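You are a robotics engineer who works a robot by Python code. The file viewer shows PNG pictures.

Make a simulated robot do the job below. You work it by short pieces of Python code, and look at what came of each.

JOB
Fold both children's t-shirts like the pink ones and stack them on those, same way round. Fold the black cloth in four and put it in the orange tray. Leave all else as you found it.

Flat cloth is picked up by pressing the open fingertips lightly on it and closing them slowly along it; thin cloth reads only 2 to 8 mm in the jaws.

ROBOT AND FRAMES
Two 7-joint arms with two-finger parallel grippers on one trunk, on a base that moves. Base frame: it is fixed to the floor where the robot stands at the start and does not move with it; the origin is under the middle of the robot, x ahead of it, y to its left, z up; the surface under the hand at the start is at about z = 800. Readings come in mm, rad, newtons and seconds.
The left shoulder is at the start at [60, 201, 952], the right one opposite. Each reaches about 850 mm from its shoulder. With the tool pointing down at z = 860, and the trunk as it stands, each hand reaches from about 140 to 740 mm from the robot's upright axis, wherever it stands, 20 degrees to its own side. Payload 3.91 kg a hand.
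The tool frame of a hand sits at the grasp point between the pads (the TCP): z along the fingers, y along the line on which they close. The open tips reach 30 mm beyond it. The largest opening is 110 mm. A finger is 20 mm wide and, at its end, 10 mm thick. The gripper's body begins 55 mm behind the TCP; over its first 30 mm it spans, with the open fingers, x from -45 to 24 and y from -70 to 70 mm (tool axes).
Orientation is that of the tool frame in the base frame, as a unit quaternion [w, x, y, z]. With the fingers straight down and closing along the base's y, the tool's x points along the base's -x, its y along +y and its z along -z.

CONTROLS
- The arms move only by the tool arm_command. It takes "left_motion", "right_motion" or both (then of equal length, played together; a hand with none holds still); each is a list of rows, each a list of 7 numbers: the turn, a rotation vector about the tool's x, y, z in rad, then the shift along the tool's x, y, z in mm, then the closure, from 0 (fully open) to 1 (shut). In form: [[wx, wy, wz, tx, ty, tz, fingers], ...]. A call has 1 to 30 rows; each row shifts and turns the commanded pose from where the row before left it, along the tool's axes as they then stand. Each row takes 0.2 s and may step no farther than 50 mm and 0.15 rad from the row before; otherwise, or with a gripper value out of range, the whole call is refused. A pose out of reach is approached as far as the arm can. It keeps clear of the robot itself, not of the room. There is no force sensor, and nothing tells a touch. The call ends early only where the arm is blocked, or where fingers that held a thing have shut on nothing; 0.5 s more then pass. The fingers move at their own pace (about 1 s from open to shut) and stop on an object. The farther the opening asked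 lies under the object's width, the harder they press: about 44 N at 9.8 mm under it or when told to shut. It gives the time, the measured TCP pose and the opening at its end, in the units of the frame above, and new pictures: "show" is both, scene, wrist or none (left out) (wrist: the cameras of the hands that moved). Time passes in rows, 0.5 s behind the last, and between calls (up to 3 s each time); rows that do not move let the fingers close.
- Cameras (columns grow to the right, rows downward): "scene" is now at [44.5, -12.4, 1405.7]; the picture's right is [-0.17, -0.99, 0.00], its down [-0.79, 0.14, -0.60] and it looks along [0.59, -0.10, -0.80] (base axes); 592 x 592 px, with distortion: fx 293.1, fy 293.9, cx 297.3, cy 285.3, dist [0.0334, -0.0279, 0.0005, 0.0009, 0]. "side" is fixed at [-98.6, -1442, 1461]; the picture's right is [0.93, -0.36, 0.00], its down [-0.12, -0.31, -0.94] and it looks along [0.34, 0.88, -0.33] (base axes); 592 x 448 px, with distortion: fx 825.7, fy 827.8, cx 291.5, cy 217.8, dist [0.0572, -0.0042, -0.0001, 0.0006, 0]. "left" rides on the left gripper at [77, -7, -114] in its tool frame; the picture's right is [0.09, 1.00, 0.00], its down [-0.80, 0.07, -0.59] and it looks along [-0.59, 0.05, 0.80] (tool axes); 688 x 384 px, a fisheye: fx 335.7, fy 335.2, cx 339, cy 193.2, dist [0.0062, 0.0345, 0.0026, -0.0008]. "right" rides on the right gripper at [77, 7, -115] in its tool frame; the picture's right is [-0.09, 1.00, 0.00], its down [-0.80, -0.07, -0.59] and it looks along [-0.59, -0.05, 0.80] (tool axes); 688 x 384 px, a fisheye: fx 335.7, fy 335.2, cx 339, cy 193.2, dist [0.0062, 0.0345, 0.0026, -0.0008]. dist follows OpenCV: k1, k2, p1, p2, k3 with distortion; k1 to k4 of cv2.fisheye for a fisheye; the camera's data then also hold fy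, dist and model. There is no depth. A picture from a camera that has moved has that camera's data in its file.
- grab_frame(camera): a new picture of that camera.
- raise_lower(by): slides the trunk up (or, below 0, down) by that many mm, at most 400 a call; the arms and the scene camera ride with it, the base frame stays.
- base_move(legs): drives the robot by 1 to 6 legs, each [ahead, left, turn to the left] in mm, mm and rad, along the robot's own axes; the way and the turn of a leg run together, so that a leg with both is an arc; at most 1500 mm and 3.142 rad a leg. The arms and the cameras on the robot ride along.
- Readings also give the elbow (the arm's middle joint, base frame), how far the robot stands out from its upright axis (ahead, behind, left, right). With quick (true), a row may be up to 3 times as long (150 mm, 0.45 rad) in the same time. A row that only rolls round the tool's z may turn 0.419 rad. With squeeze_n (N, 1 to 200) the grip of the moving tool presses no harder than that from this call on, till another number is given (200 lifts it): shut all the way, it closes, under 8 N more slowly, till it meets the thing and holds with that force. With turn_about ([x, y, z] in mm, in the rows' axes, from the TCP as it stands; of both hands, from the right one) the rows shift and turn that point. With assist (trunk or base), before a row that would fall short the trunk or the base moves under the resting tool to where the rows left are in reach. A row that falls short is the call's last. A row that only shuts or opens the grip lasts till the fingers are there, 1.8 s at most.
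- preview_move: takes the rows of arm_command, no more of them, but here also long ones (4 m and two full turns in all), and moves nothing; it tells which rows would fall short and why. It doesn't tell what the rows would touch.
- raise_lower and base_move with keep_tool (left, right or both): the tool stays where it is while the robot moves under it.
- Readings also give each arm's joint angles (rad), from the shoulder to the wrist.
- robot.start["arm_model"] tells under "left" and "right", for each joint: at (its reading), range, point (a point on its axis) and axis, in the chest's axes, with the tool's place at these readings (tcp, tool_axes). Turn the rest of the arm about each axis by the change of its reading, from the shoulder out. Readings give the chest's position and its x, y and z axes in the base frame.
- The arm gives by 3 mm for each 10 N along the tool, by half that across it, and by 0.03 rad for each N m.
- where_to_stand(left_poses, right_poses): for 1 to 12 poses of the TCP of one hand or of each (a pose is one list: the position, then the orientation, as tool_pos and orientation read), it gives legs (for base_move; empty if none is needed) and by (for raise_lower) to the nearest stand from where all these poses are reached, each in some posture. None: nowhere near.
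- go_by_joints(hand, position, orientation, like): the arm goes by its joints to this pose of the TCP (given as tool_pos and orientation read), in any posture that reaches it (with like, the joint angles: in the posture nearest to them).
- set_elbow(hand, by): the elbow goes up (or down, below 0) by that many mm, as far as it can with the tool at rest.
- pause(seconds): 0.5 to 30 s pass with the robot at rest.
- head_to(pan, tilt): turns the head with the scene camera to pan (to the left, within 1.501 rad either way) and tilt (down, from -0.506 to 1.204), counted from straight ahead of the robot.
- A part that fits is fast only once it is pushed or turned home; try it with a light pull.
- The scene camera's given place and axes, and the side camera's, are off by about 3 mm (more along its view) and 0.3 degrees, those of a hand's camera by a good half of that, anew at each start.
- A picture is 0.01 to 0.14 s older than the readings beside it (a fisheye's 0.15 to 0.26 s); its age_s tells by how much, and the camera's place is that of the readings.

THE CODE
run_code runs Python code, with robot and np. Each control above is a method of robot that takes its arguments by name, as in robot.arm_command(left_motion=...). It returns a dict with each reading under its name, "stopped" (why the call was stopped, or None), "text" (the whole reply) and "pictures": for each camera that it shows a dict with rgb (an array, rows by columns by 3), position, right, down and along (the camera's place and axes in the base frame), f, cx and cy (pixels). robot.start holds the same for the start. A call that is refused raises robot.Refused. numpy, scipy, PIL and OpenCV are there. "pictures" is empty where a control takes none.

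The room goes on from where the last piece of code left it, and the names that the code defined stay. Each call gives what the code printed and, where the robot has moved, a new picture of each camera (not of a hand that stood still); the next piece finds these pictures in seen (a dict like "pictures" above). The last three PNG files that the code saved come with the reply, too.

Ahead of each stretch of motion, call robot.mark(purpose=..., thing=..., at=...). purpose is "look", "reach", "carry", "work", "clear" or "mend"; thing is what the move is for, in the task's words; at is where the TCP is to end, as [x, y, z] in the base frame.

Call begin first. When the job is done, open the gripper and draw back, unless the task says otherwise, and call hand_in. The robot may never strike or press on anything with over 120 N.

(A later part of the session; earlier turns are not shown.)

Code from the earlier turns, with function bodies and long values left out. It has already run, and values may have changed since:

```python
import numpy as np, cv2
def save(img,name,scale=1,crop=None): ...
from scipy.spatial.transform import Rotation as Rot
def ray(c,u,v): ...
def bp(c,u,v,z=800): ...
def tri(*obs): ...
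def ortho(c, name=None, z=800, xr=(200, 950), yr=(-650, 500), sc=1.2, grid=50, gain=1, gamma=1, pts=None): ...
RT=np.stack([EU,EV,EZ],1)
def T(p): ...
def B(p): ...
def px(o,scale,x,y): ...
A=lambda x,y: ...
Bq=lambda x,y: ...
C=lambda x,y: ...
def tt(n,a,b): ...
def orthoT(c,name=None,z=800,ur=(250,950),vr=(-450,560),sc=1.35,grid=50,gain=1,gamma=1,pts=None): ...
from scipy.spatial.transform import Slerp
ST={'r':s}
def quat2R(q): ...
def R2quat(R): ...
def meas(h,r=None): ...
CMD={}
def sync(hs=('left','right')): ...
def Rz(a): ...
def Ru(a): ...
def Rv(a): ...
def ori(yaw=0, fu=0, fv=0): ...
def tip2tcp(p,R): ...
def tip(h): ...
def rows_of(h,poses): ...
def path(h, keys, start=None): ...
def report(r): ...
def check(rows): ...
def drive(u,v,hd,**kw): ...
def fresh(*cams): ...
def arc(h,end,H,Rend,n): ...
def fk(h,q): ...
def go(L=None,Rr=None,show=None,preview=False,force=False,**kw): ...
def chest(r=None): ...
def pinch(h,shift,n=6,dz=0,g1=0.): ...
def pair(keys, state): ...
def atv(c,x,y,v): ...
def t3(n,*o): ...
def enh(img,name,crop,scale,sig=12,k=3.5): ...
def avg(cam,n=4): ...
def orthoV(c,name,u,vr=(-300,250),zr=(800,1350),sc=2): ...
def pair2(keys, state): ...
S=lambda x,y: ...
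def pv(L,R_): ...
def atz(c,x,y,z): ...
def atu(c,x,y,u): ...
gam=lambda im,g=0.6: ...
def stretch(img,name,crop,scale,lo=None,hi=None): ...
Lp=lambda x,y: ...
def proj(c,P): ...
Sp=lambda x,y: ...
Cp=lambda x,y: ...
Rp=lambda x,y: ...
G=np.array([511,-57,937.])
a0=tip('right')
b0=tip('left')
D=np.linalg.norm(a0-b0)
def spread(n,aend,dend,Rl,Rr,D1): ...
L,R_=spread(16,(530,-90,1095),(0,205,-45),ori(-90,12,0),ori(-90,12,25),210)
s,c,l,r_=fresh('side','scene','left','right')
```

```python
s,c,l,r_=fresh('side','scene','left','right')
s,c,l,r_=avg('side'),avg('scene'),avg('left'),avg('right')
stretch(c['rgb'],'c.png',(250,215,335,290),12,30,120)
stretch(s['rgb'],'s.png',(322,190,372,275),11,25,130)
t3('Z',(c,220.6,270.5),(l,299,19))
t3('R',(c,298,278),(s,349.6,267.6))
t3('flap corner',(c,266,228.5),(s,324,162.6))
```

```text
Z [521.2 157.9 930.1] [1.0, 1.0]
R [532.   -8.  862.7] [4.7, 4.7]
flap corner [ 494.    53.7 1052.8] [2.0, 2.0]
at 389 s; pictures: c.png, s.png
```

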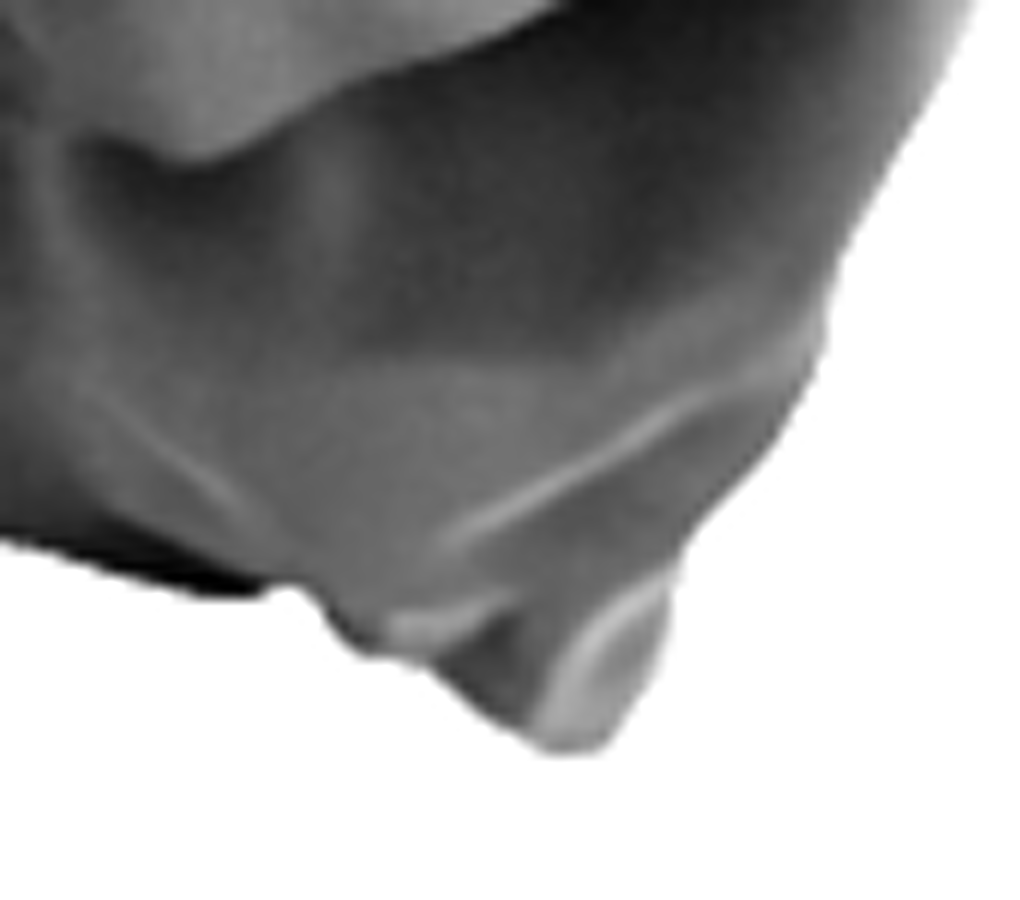

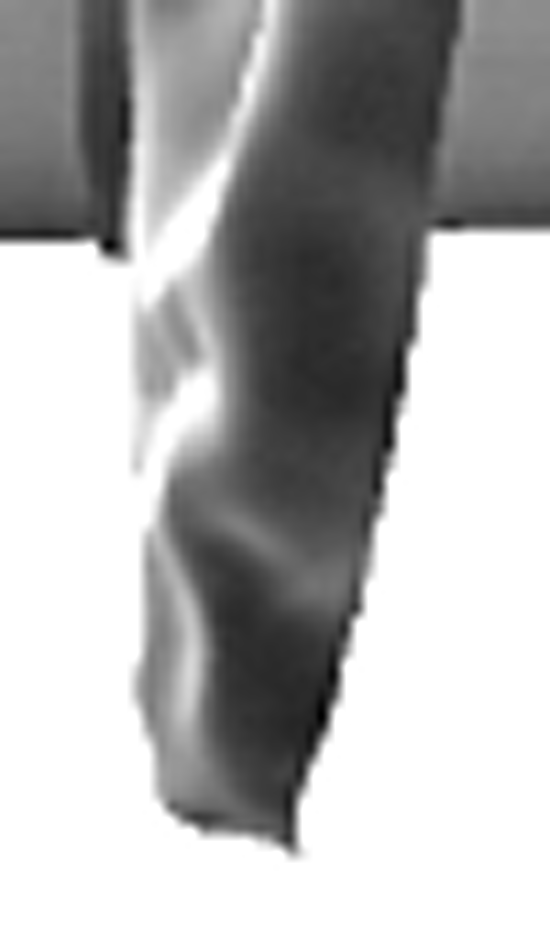

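```python
R_=path('right',[(8,(350,-85,1066),ori(-90,8,22),0),(3,(410,-85,1032),ori(-90,4,22),0),(5,(520,-85,935),ori(-90,-3,22),0),(6,(632,-85,820),ori(-90,-12,22),0)])
L=path('left',[(8,(350,98,966),ori(-90,8,-12),0),(3,(402,98,934),ori(-90,2,-12),0),(5,(465,98,872),ori(-90,-8,-12),0),(6,(528,96,820),ori(-90,-20,-12),0)])
print([round(np.linalg.norm((a[0]+30*a[1][:,2])-(b[0]+30*b[1][:,2]))) for a,b in zip(L,R_)])
go(L,R_,preview=True)
```

```text
[208, 206, 205, 205, 205, 205, 207, 209, 210, 209, 208, 206, 205, 203, 202, 201, 201, 201, 202, 204, 206, 209]
left 22 rows; max (48.1, 0.035)
right 22 rows; max (48.4, 0.026)
every row is in reach
at 389 s; pictures: scene, side
```

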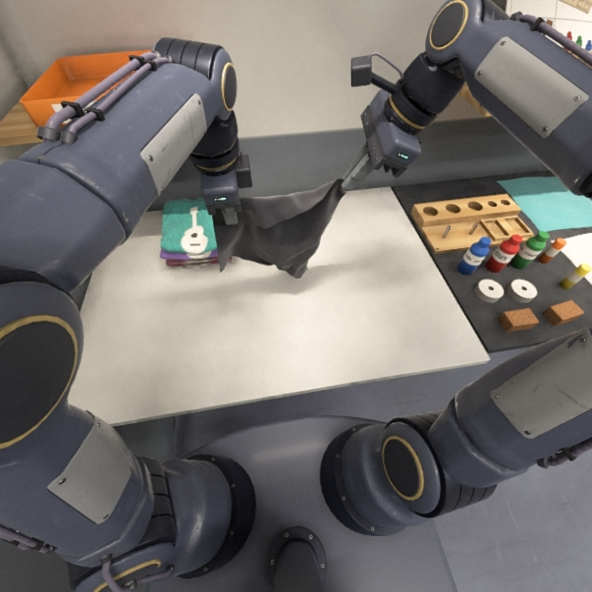

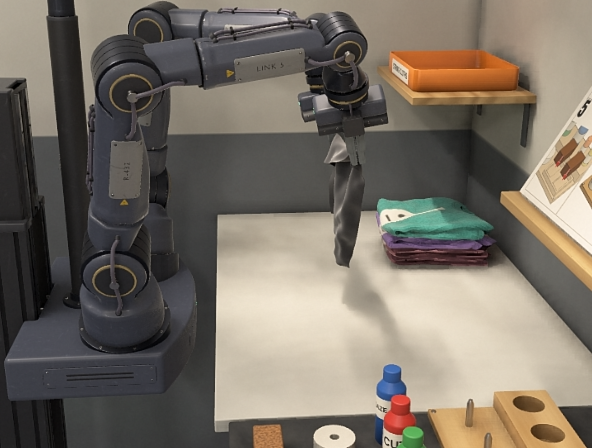

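```python
robot.mark(purpose="carry",thing="black cloth",at=B([635,-130,848]).tolist())
R_=path('right',[(9,(350,-120,1066),ori(-90,8,22),0),(4,(410,-120,1032),ori(-90,4,22),0),(5,(520,-120,935),ori(-90,-3,22),0),(6,(632,-120,820),ori(-90,-12,22),0)])
L=path('left',[(9,(350,63,966),ori(-90,8,-12),0),(4,(402,63,934),ori(-90,2,-12),0),(5,(465,64,872),ori(-90,-8,-12),0),(6,(528,62,820),ori(-90,-18,-12),0)])
go(L,R_);print(ST['r']['stands out'])
s,c,l,r_=avg('side'),avg('scene'),avg('left'),avg('right')
stretch(s['rgb'],'s.png',(245,255,435,350),6,40,170)
orthoT(c,'oc.png',z=805,ur=(300,720),vr=(-220,180),sc=2.4,grid=50,gamma=.6)
```

```text
left tip [528.4  61.8 819.1] err [ 0.4 -0.2 -0.9] ang 0.004 w 2.4 elbow [ 309.9   91.1 1159. ] q [2.21, -1.173, 2.072, 1.332, 0.841, 1.51, -1.705]
right tip [ 632.3 -119.4  819.8] err [ 0.4  0.7 -0.2] ang 0.006 w 1.6 elbow [ 385.6 -223.3 1139. ] q [0.117, 0.89, 0.068, 1.023, -0.037, 1.442, 1.499]
base [64.7 78. ] 0.0 chest z 949.5 t 394.7
[660.0, 290.0, 300.0, 370.0]
at 395 s; pictures: scene, right, left, side, s.png, oc.png
```

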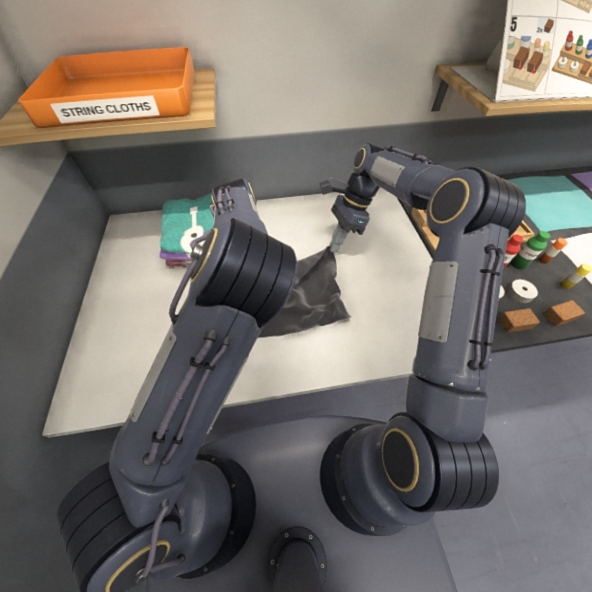

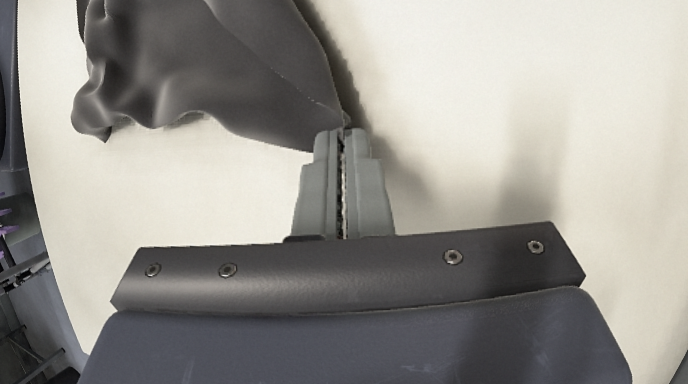

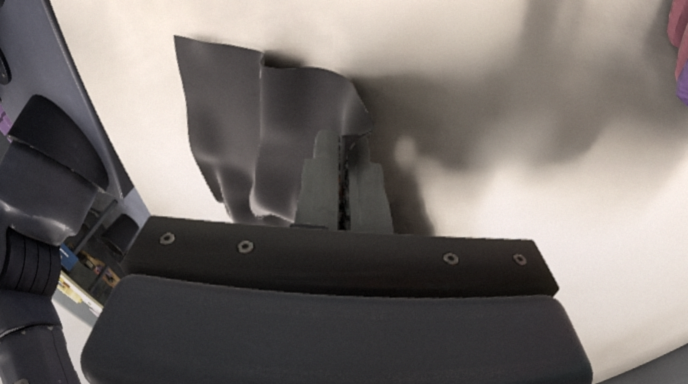

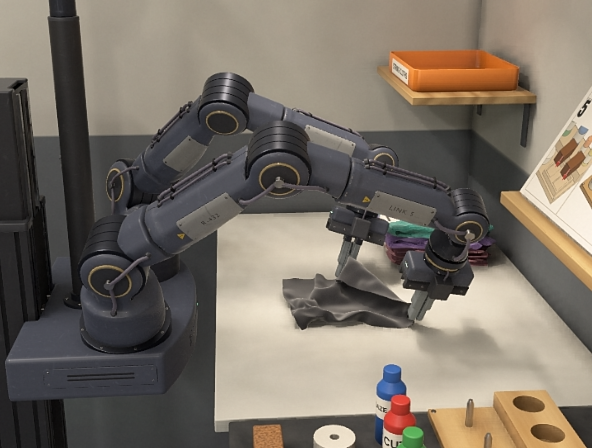

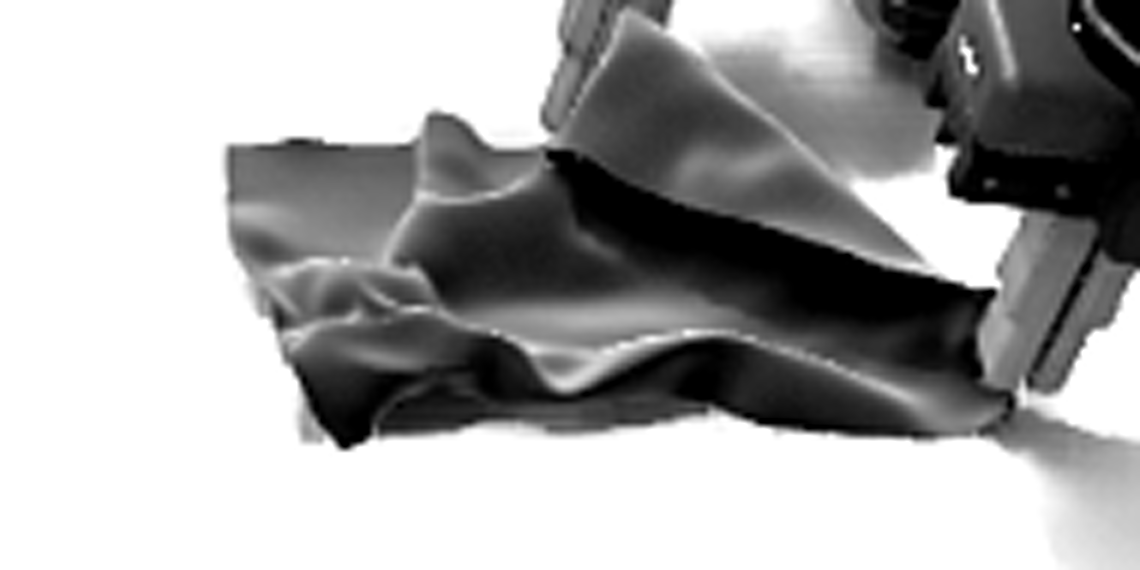

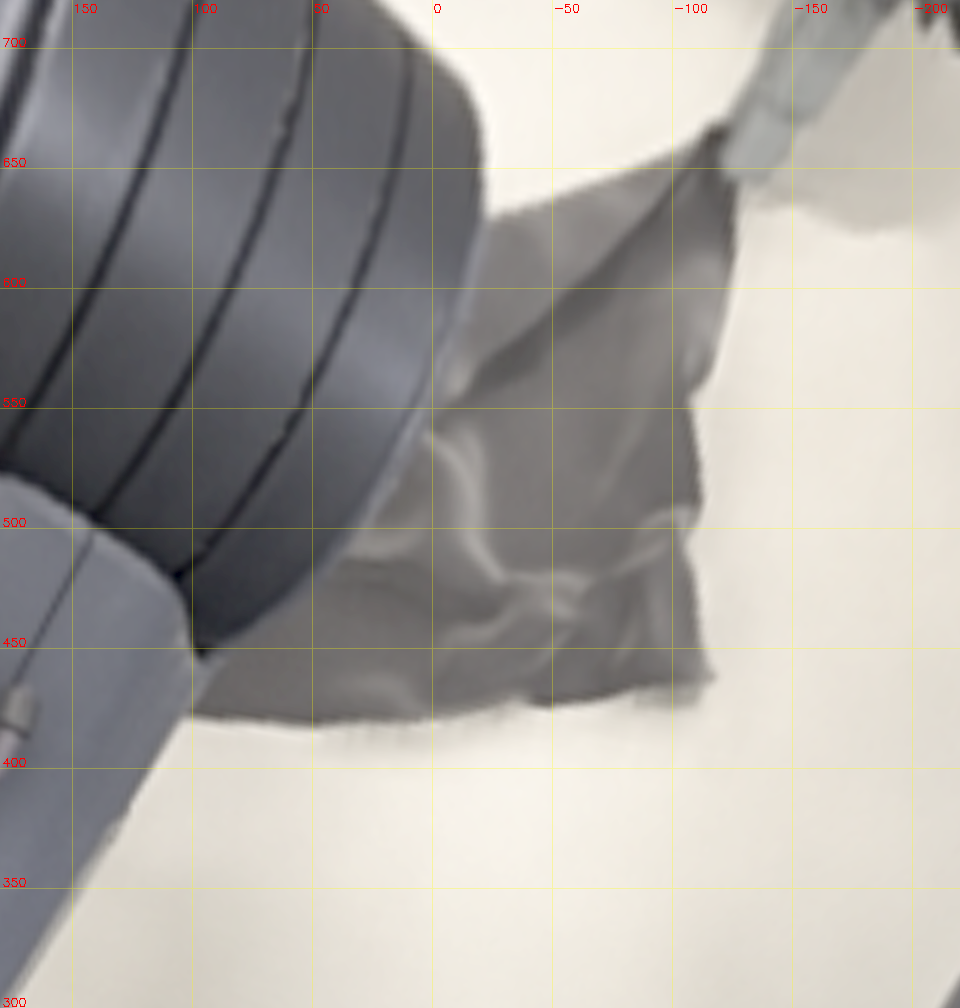

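```python
robot.mark(purpose="clear",thing="black cloth",at=B([520,85,950]).tolist())
L=path('left',[(4,(531,64,818),None,44),(4,(548,80,880),ori(-90,-12,-12),44),(3,(530,105,925),ori(-90,-2,-12),44)])
go(L)
s,c,l,r_=avg('side'),avg('scene'),avg('left'),avg('right')
stretch(s['rgb'],'s.png',(245,245,435,340),6,40,170)
orthoT(l,'ol.png',z=805,ur=(380,700),vr=(-160,180),sc=3,grid=20,gamma=.6)
```

```text
left tip [530.3 105.  923.6] err [ 0.3 -0.1 -1.4] ang 0.003 w 44.4 elbow [ 233.5  121.  1227. ] q [1.988, -0.916, 1.857, 1.499, 0.737, 1.396, -1.723]
right tip [ 632.5 -119.4  819.8] err [ 0.6  0.7 -0.2] ang 0.006 w 1.6 elbow [ 385.6 -223.3 1139. ] q [0.117, 0.89, 0.068, 1.023, -0.037, 1.44, 1.501]
base [64.7 78. ] 0.0 chest z 949.4 t 397.8
at 398 s; pictures: scene, left, side, s.png, ol.png
```

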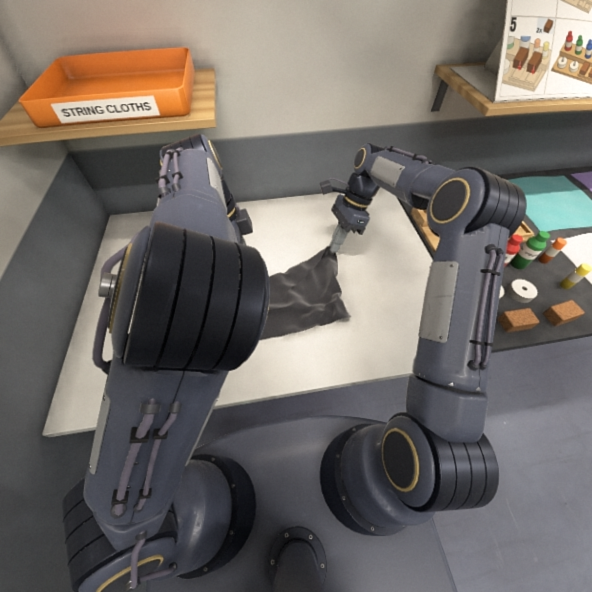

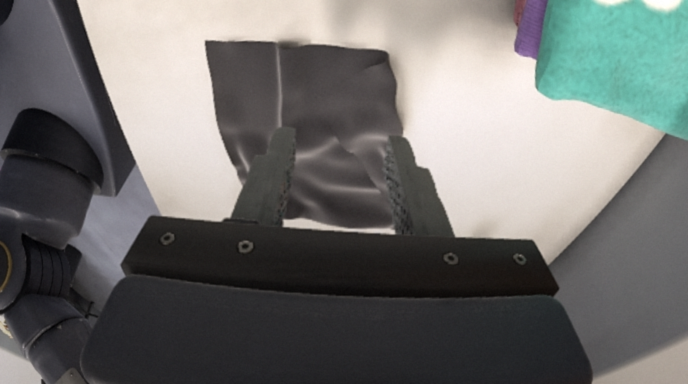

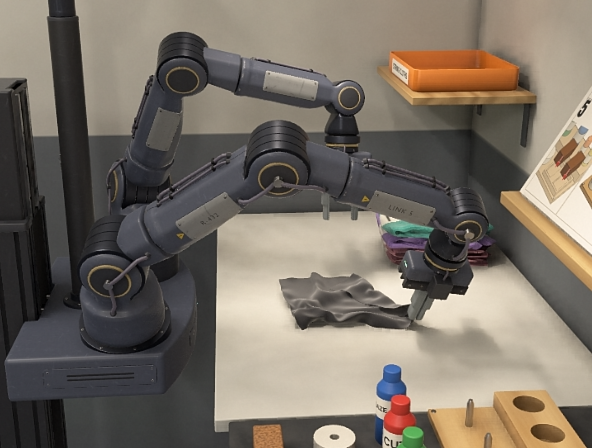

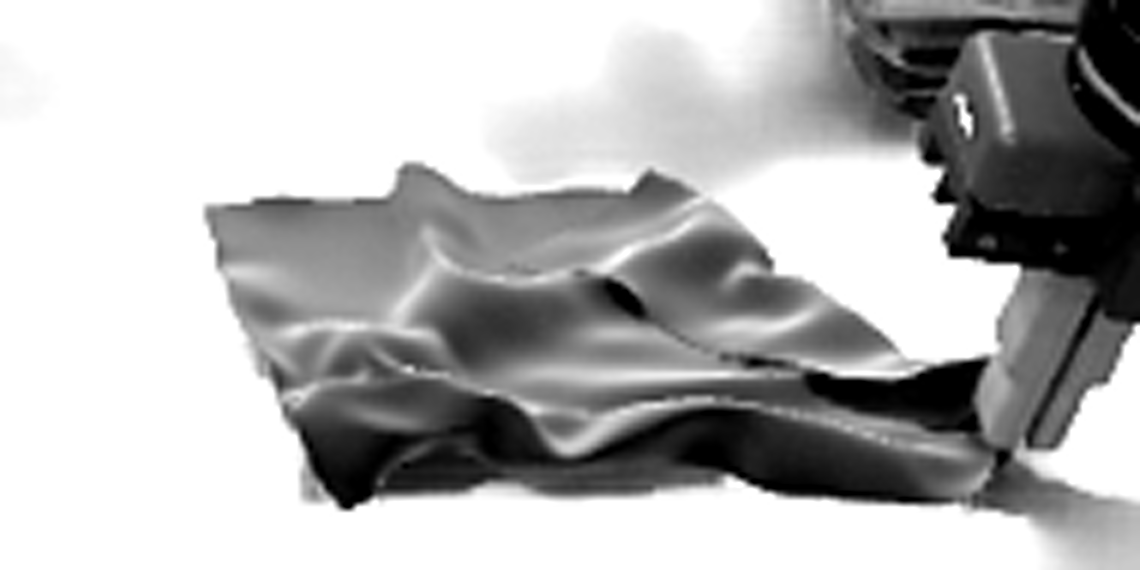

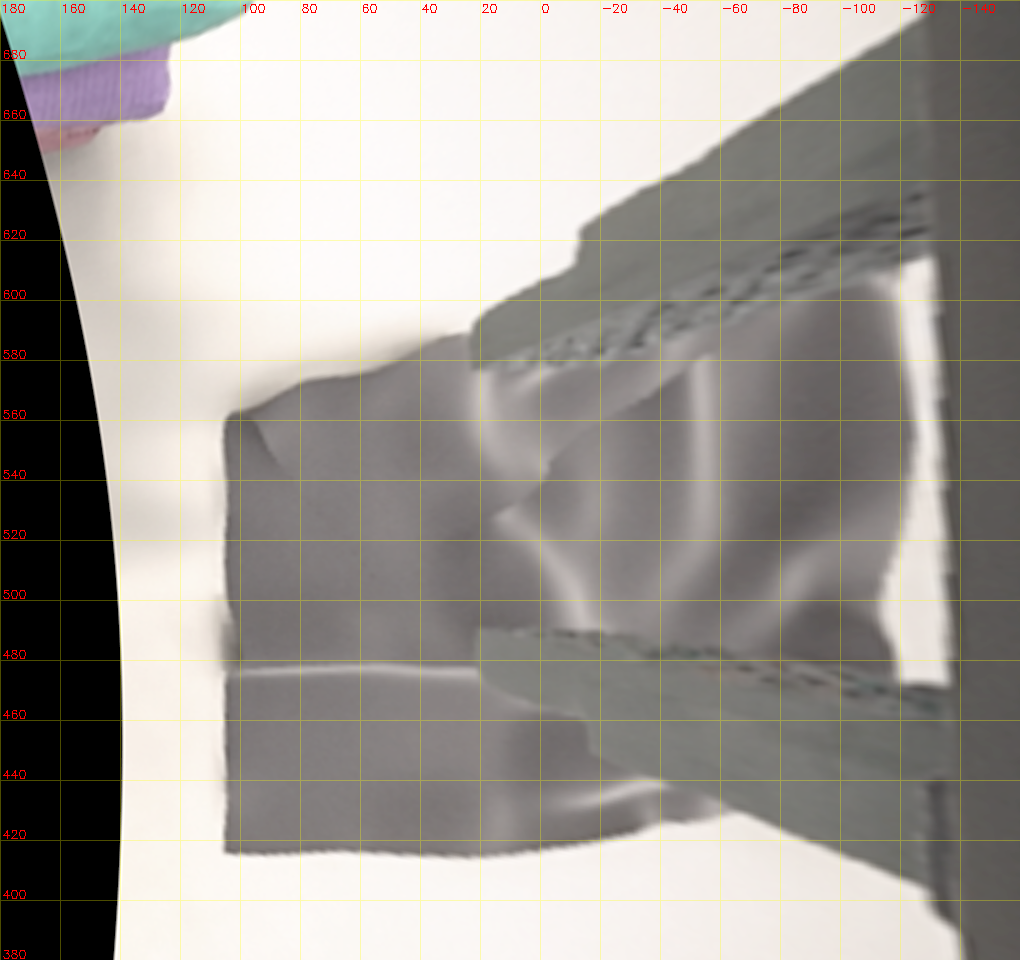

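```python
from scipy.optimize import least_squares
def fkT(h,q):
    cp,cR=chest();pts,p,R=fk(h,q);return cp+pts@cR.T,cp+cR@p,cR@R
def ik(h,tp,R,q0,w=.5):
    lo,hi=np.array(robot.start['arm_model'][h]['range']).T
    def f(q):
        _,p,Rq=fkT(h,q);return np.r_[p+30*Rq[:,2]-tp,300*Rot.from_matrix(R.T@Rq).as_rotvec(),w*(q-q0)]
    return least_squares(f,np.clip(q0,lo+.01,hi-.01),bounds=(lo,hi)).x
qa=np.array(ST['r']['left_joint angles'])
print(fkT('left',qa)[1],meas('left',ST['r'])[0])
for q0 in([-0.3,0.4,0.3,2.0,-0.3,0.9,-0.6],[0.1,0.35,0.7,2.0,-0.6,0.9,-0.6]):
    qb=ik('left',np.array([432,88,880.]),ori(-90,3,0),np.array(q0));print(qb.round(2))
    for t in np.linspace(0,1,7):
        pts,p,R=fkT('left',qa+(qb-qa)*t);print('  ',pts[3].round(),pts[5].round(),(p+30*R[:,2]).round(),R[:,2].round(2))
```

```text
[530.22550704 110.76528983 954.18006389] [531.38510296 111.16569774 952.9       ]
[-0.46  0.47  0.28  1.87 -0.49  1.07 -0.57]
   [ 235.  120. 1227.] [ 537.  153. 1155.] [529. 105. 925.] [-0.03 -0.21 -0.98]
   [ 129.  169. 1269.] [ 441.  163. 1268.] [ 492.  117. 1044.] [ 0.22 -0.2  -0.96]
   [  69.  256. 1282.] [ 377.  215. 1316.] [ 458.  151. 1105.] [ 0.34 -0.27 -0.9 ]
   [  73.  344. 1277.] [ 372.  259. 1307.] [ 449.  176. 1101.] [ 0.33 -0.35 -0.88]
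   [ 130.  397. 1267.] [ 406.  252. 1260.] [ 457.  166. 1047.] [ 0.22 -0.36 -0.91]
   [ 207.  389. 1259.] [ 434.  185. 1193.] [454. 127. 966.] [ 0.08 -0.25 -0.97]
   [ 265.  319. 1256.] [ 420.   88. 1115.] [432.  88. 880.] [ 0.05  0.   -1.  ]
[-0.18  0.54  0.65  1.87 -0.66  1.16 -0.41]
   [ 235.  120. 1227.] [ 537.  153. 1155.] [529. 105. 925.] [-0.03 -0.21 -0.98]
   [ 138.  173. 1270.] [ 450.  162. 1258.] [ 490.  120. 1031.] [ 0.17 -0.18 -0.97]
   [  84.  259. 1284.] [ 391.  206. 1304.] [ 455.  153. 1084.] [ 0.27 -0.23 -0.93]
   [  88.  347. 1279.] [ 382.  245. 1298.] [ 445.  178. 1082.] [ 0.27 -0.28 -0.92]
   [ 143.  405. 1264.] [ 408.  241. 1257.] [ 451.  174. 1036.] [ 0.18 -0.28 -0.94]
   [ 224.  408. 1247.] [ 432.  181. 1193.] [451. 137. 963.] [ 0.08 -0.19 -0.98]
   [ 298.  350. 1232.] [ 420.   88. 1115.] [432.  88. 880.] [ 0.05  0.   -1.  ]
at 398 s; pictures: none, as the robot has not moved
```

```python
robot.mark(purpose="reach",thing="black cloth",at=B([430,88,905]).tolist())
Rl=ori(-90,3,0);tp=np.array([432,88,878.])
qb=ik('left',tp,Rl,np.array([-0.3,0.4,0.3,2.0,-0.3,0.9,-0.6]))
qq=Rot.from_matrix(RT@Rl).as_quat()
r=robot.go_by_joints(hand='left',position=B(tip2tcp(tp,Rl)).tolist(),orientation=[qq[3],*qq[:3]],like=qb.tolist());ST['r']=r
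CMD['left']=(tip2tcp(tp,Rl),Rl,44.);report(r)
zr=CMD['right'][1][:,2];pr=tip('right')
robot.mark(purpose="reach",thing="black cloth",at=B([445,-98,905]).tolist())
R_=path('right',[(3,pr+[2,-2,-5],None,26),(3,pr-zr*45+[8,0,0],None,30),(9,(448,-98,878),ori(-90,3,0),36)])
go(None,R_)
s,c,l,r_=avg('side'),avg('scene'),avg('left'),avg('right')
orthoT(c,'oc.png',z=805,ur=(350,720),vr=(-200,170),sc=2.6,grid=50,gamma=.6)
orthoT(l,'ol.png',z=803,ur=(380,540),vr=(0,160),sc=5,grid=10,gamma=.6)
orthoT(r_,'or.png',z=805,ur=(380,540),vr=(-170,-10),sc=5,grid=10,gamma=.6)
```

```text
left tip [432.3  87.8 877.7] err [ 0.4 -0.3 -0.3] ang 0.007 w 44.4 elbow [ 265.3  319.7 1256. ] q [-0.454, 0.48, 0.286, 1.868, -0.492, 1.072, -0.557]
right tip [ 632.3 -119.1  820. ] err [ 0.3  1.  -0. ] ang 0.006 w 1.6 elbow [ 385.9 -224.2 1139. ] q [0.117, 0.892, 0.066, 1.025, -0.038, 1.438, 1.501]
base [64.7 78. ] 0.0 chest z 950.3 t 402.7
left tip [432.2  88.1 878.1] err [0.3 0.1 0.1] ang 0.006 w 44.4 elbow [ 265.3  319.7 1255. ] q [-0.452, 0.48, 0.286, 1.866, -0.49, 1.072, -0.56]
right tip [447.3 -97.  878.2] err [-0.7  0.9  0.2] ang 0.005 w 36.4 elbow [ 190.  -216.6 1268. ] q [-0.298, 0.204, -0.051, 2.007, -0.408, 1.002, 2.037]
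base [64.7 78. ] 0.0 chest z 950.3 t 406.2
at 406 s; pictures: scene, right, left, side, oc.png, ol.png, or.png
```

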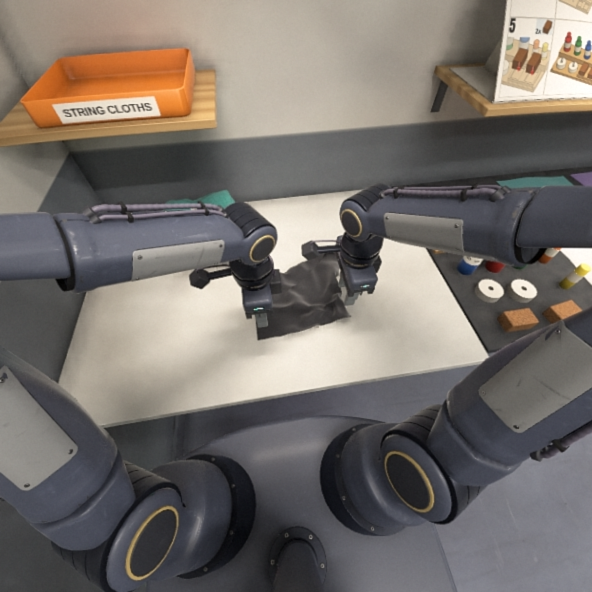

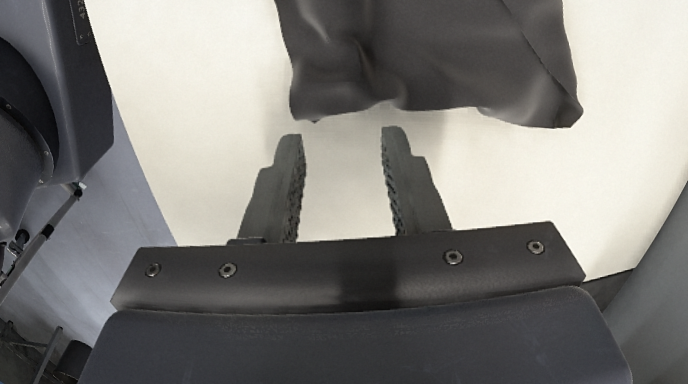

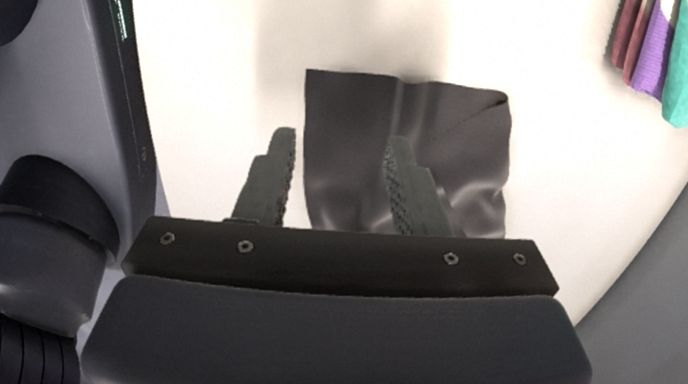

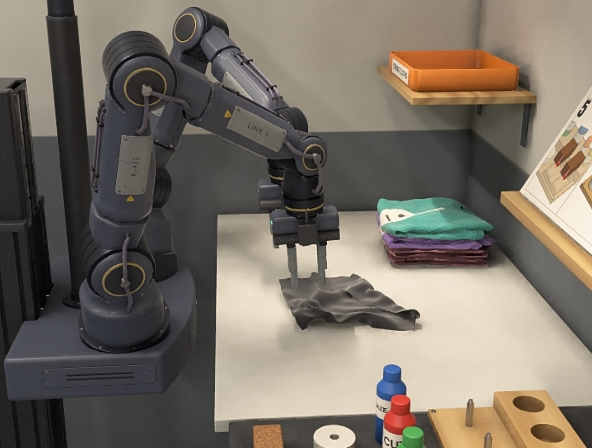

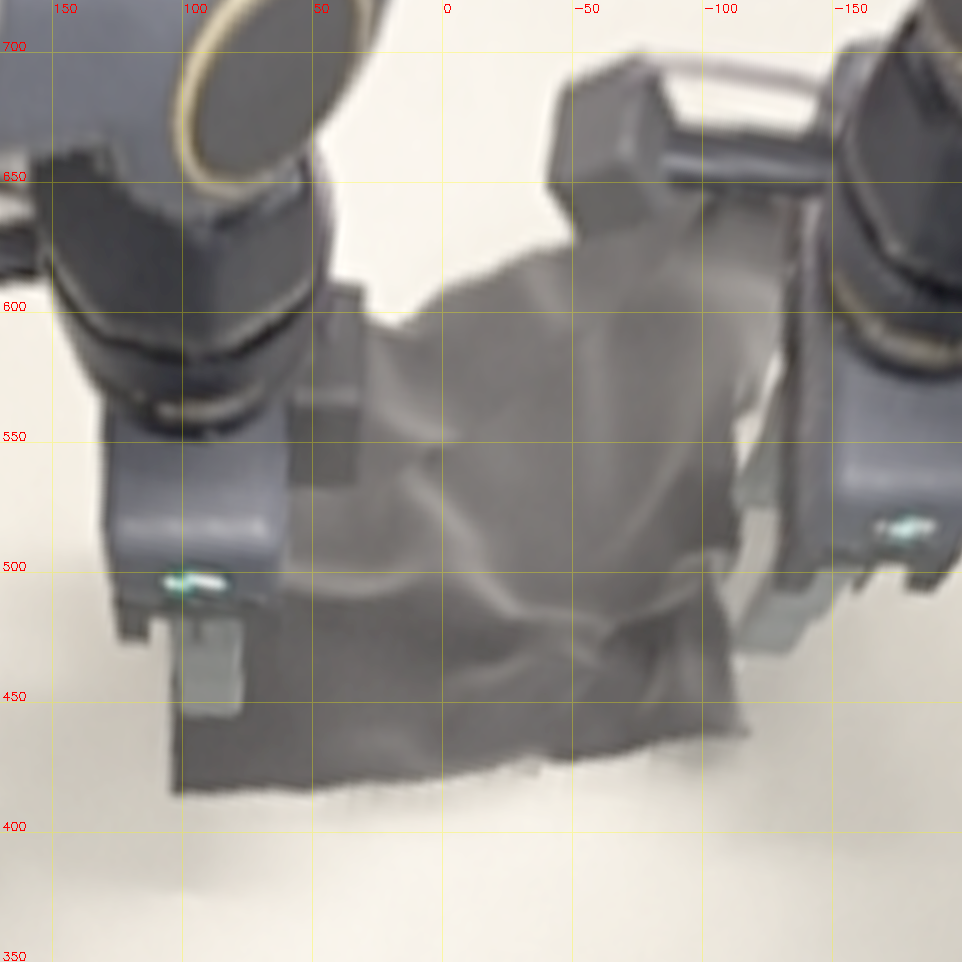

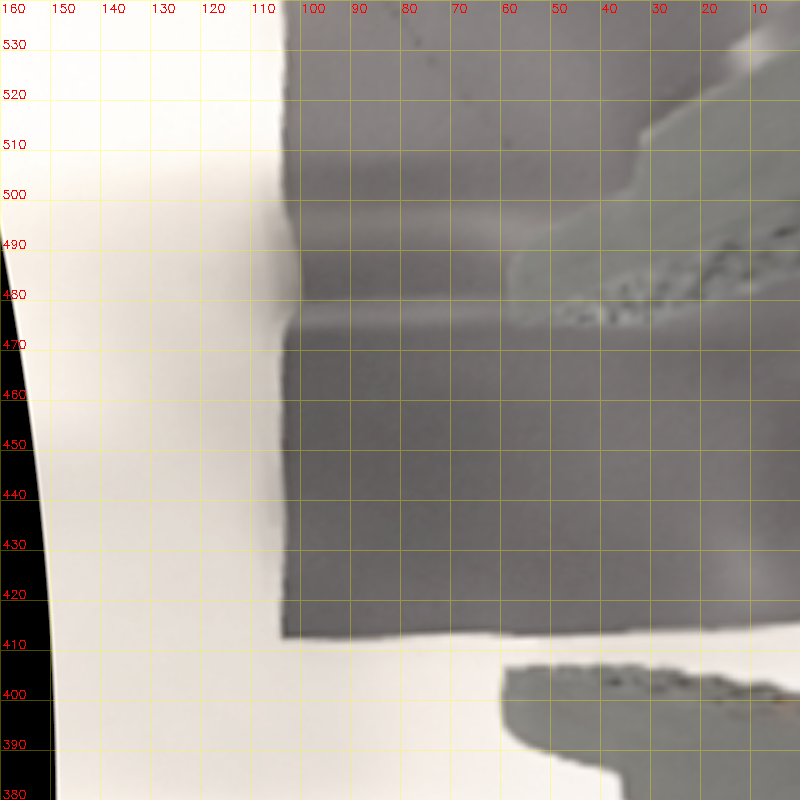

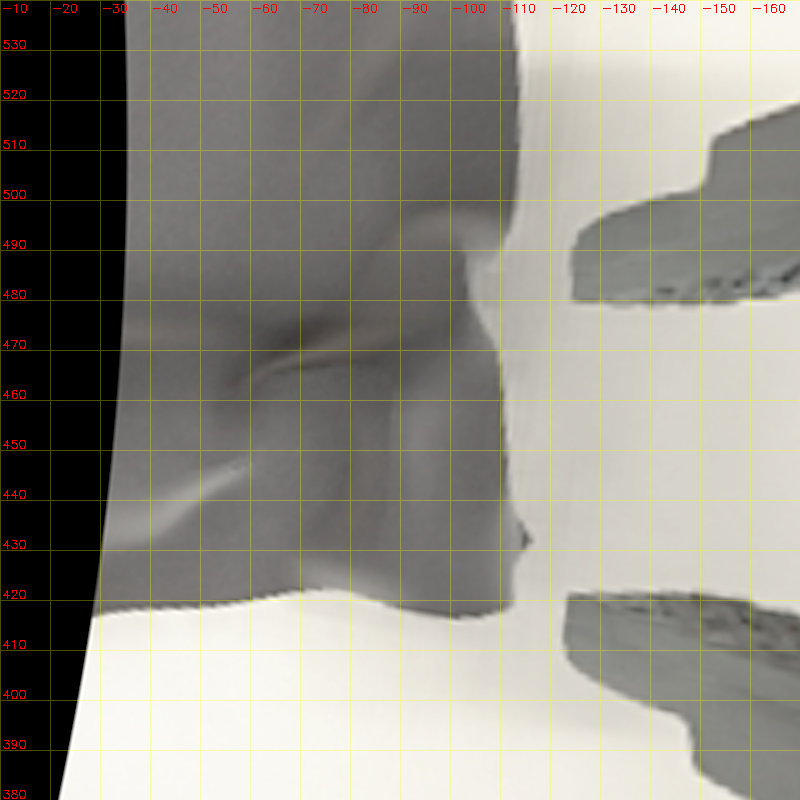

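```python
L=path('left',[(3,(427,88,828),None,36),(3,(427,88,799.5),None,36)])
R_=path('right',[(3,(432,-99,832),None,38),(3,(432,-99,799.5),None,38)])
go(L,R_)
l0,r0=avg('left'),avg('right')
save(np.vstack([gam(l0['rgb'])[40:240,220:480],gam(r0['rgb'])[40:240,220:480]]),'w.png',2.6)
```

```text
left tip [426.7  88.4 801.2] err [-0.4  0.3  1.7] ang 0.005 w 35.6 elbow [ 298.3  296.  1240. ] q [-0.456, 0.609, 0.218, 1.983, -0.607, 0.834, -0.456]
right tip [431.7 -98.  800.9] err [-0.3  0.8  1.4] ang 0.006 w 36.0 elbow [ 229.3 -205.2 1261. ] q [-0.265, 0.328, -0.105, 2.161, -0.492, 0.721, 2.105]
base [64.7 78. ] 0.0 chest z 950.5 t 407.6
at 408 s; pictures: scene, right, left, side, w.png
```

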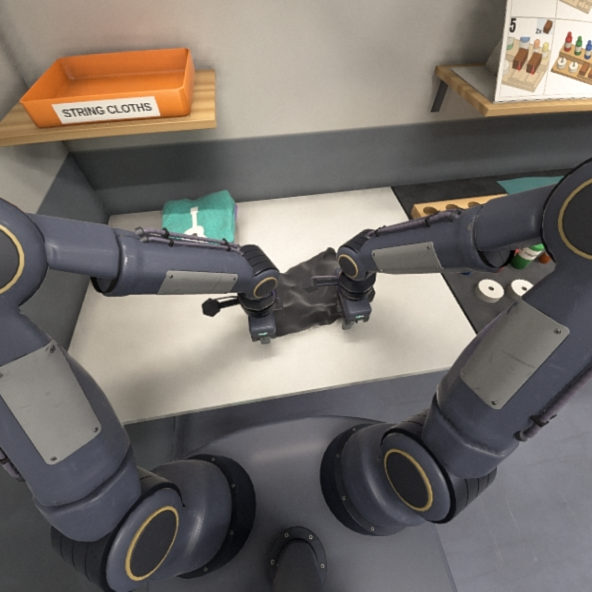

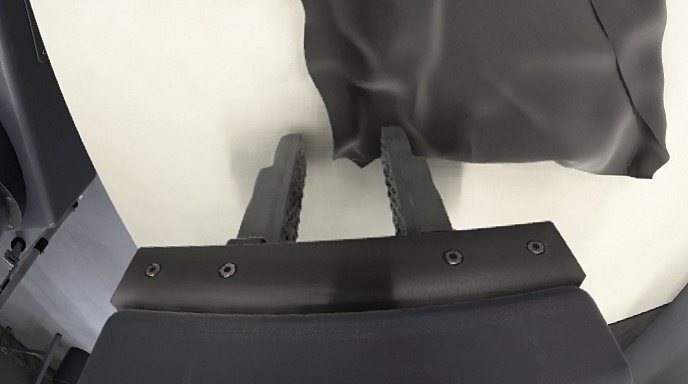

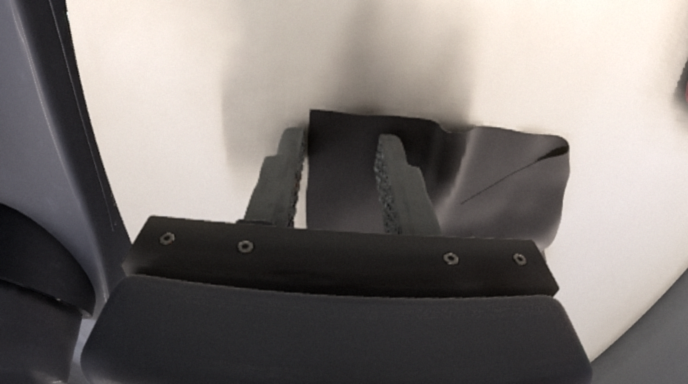

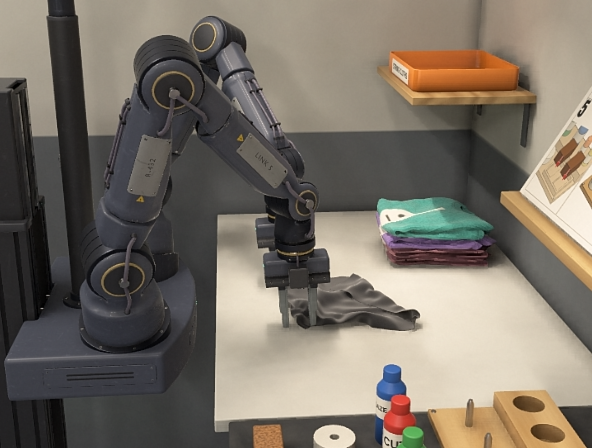

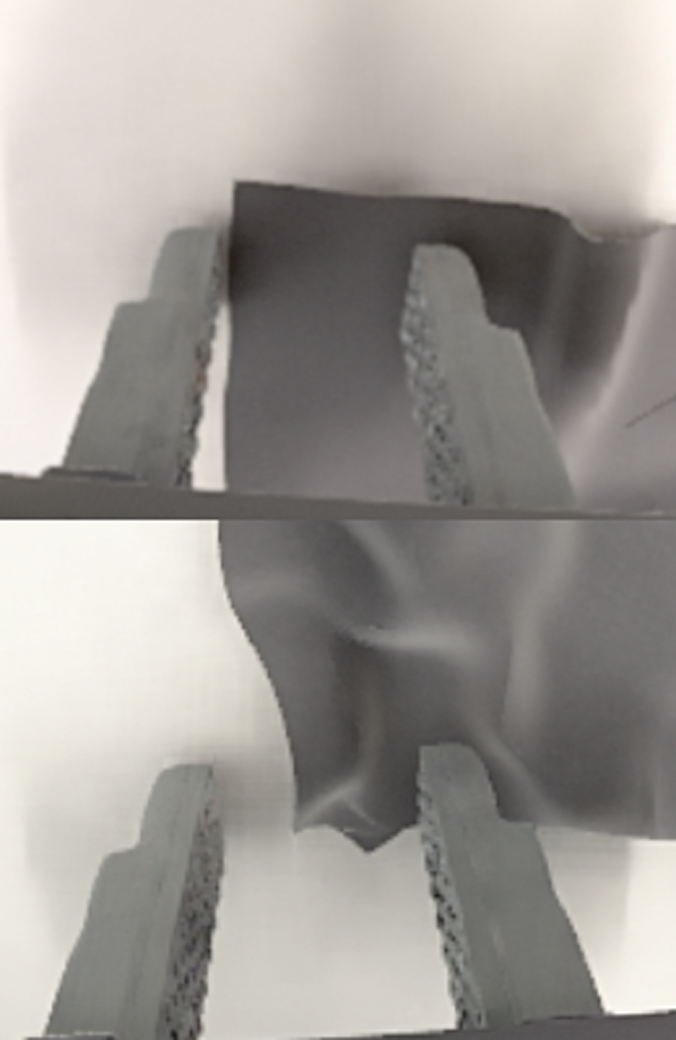

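```python
r=go(pinch('left',[15,0,0],n=7,dz=-.5),pinch('right',[13,0,0],n=7,dz=-.5))
l0,r0=avg('left'),avg('right')
save(np.vstack([gam(l0['rgb'])[40:240,220:480],gam(r0['rgb'])[40:240,220:480]]),'w.png',2.6)
```

```text
left tip [441.5  88.3 800.8] err [-0.5  0.3  1.8] ang 0.002 w 2.0 elbow [ 305.6  296.  1236. ] q [-0.433, 0.632, 0.216, 1.937, -0.604, 0.848, -0.494]
right tip [444.7 -97.9 801.4] err [-0.3  1.   2.4] ang 0.003 w 2.0 elbow [ 238.  -202.7 1258. ] q [-0.258, 0.354, -0.105, 2.117, -0.483, 0.731, 2.091]
base [64.7 78. ] 0.0 chest z 950.3 t 409.5
at 410 s; pictures: scene, right, left, side, w.png
```

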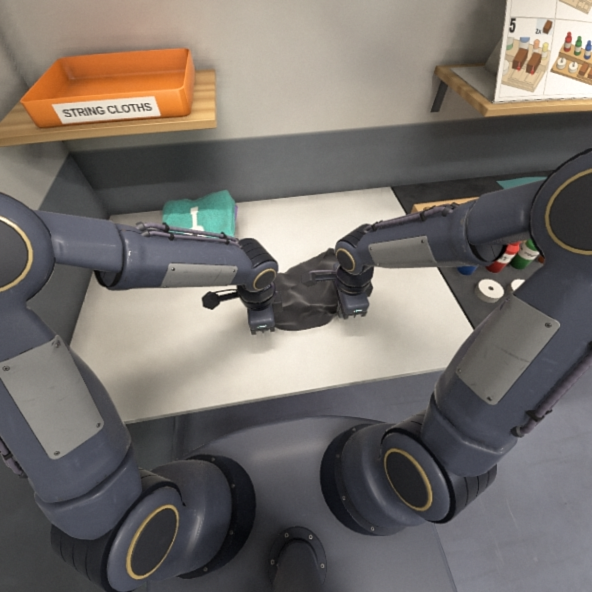

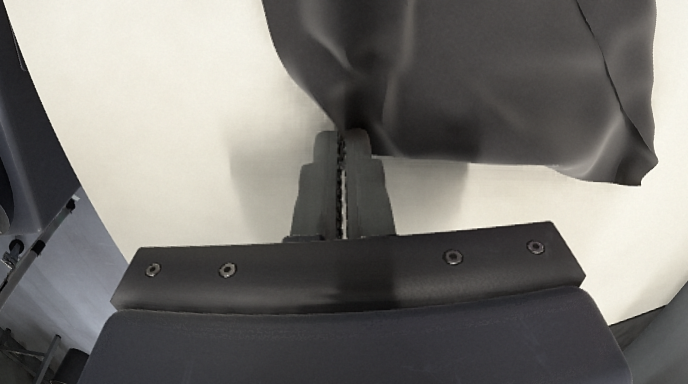

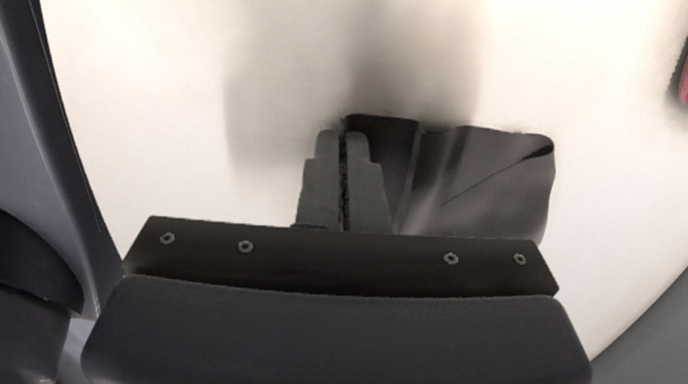

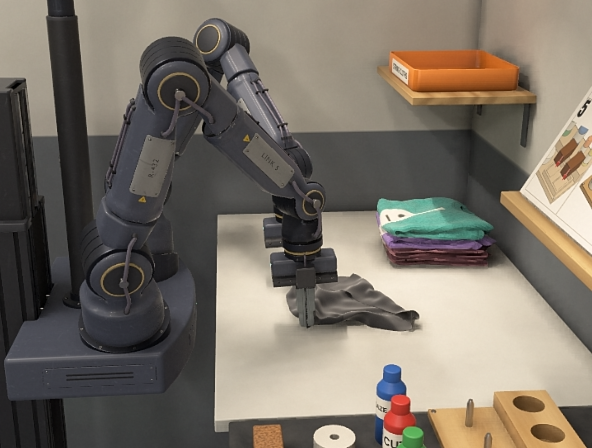

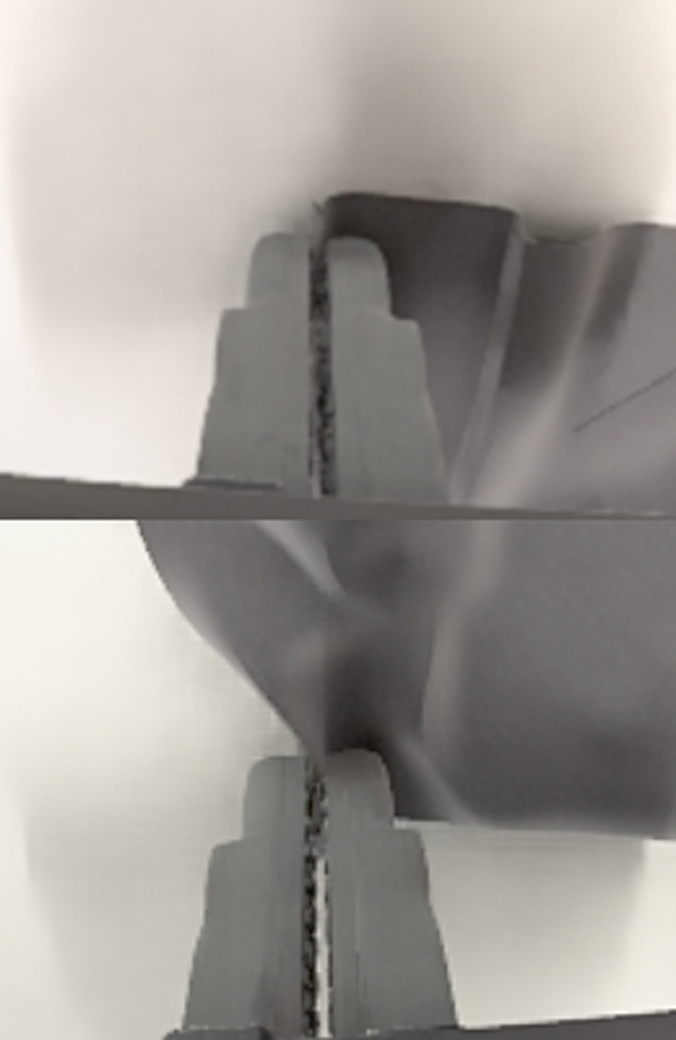

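```python
robot.mark(purpose="work",thing="black cloth",at=B([585,-25,1095]).tolist())
L=path('left',[(3,(452,87,845),None,0),(6,(530,80,975),ori(-90,10,0),0),(5,(590,73,1068),ori(-90,15,0),0)])
R_=path('right',[(3,(454,-101,845),None,0),(6,(531,-112,975),ori(-90,10,0),0),(5,(590,-121,1068),ori(-90,15,0),0)])
go(L,R_);print(ST['r']['stands out'])
robot.grab_frame(camera='side')
s,c,l,r_=fresh('side','scene','left','right')
stretch(s['rgb'],'s.png',(320,125,450,315),5,25,150)
stretch(c['rgb'],'c.png',(210,130,400,300),5,25,130)
```

```text
left tip [ 590.    73.5 1067.6] err [ 0.2  0.4 -0.4] ang 0.009 w 2.0 elbow [ 300.4  277.8 1239. ] q [-0.525, 0.642, 0.265, 1.0, -0.592, 1.566, -0.853]
right tip [ 590.3 -120.  1068.8] err [0.3 1.  0.8] ang 0.005 w 2.0 elbow [ 228.8 -203.2 1261. ] q [-0.286, 0.328, 0.01, 1.227, -0.41, 1.435, 1.838]
base [64.7 78. ] 0.0 chest z 949.8 t 412.8
[560.0, 290.0, 300.0, 350.0]
at 414 s; pictures: scene, right, left, side, s.png, c.png
```

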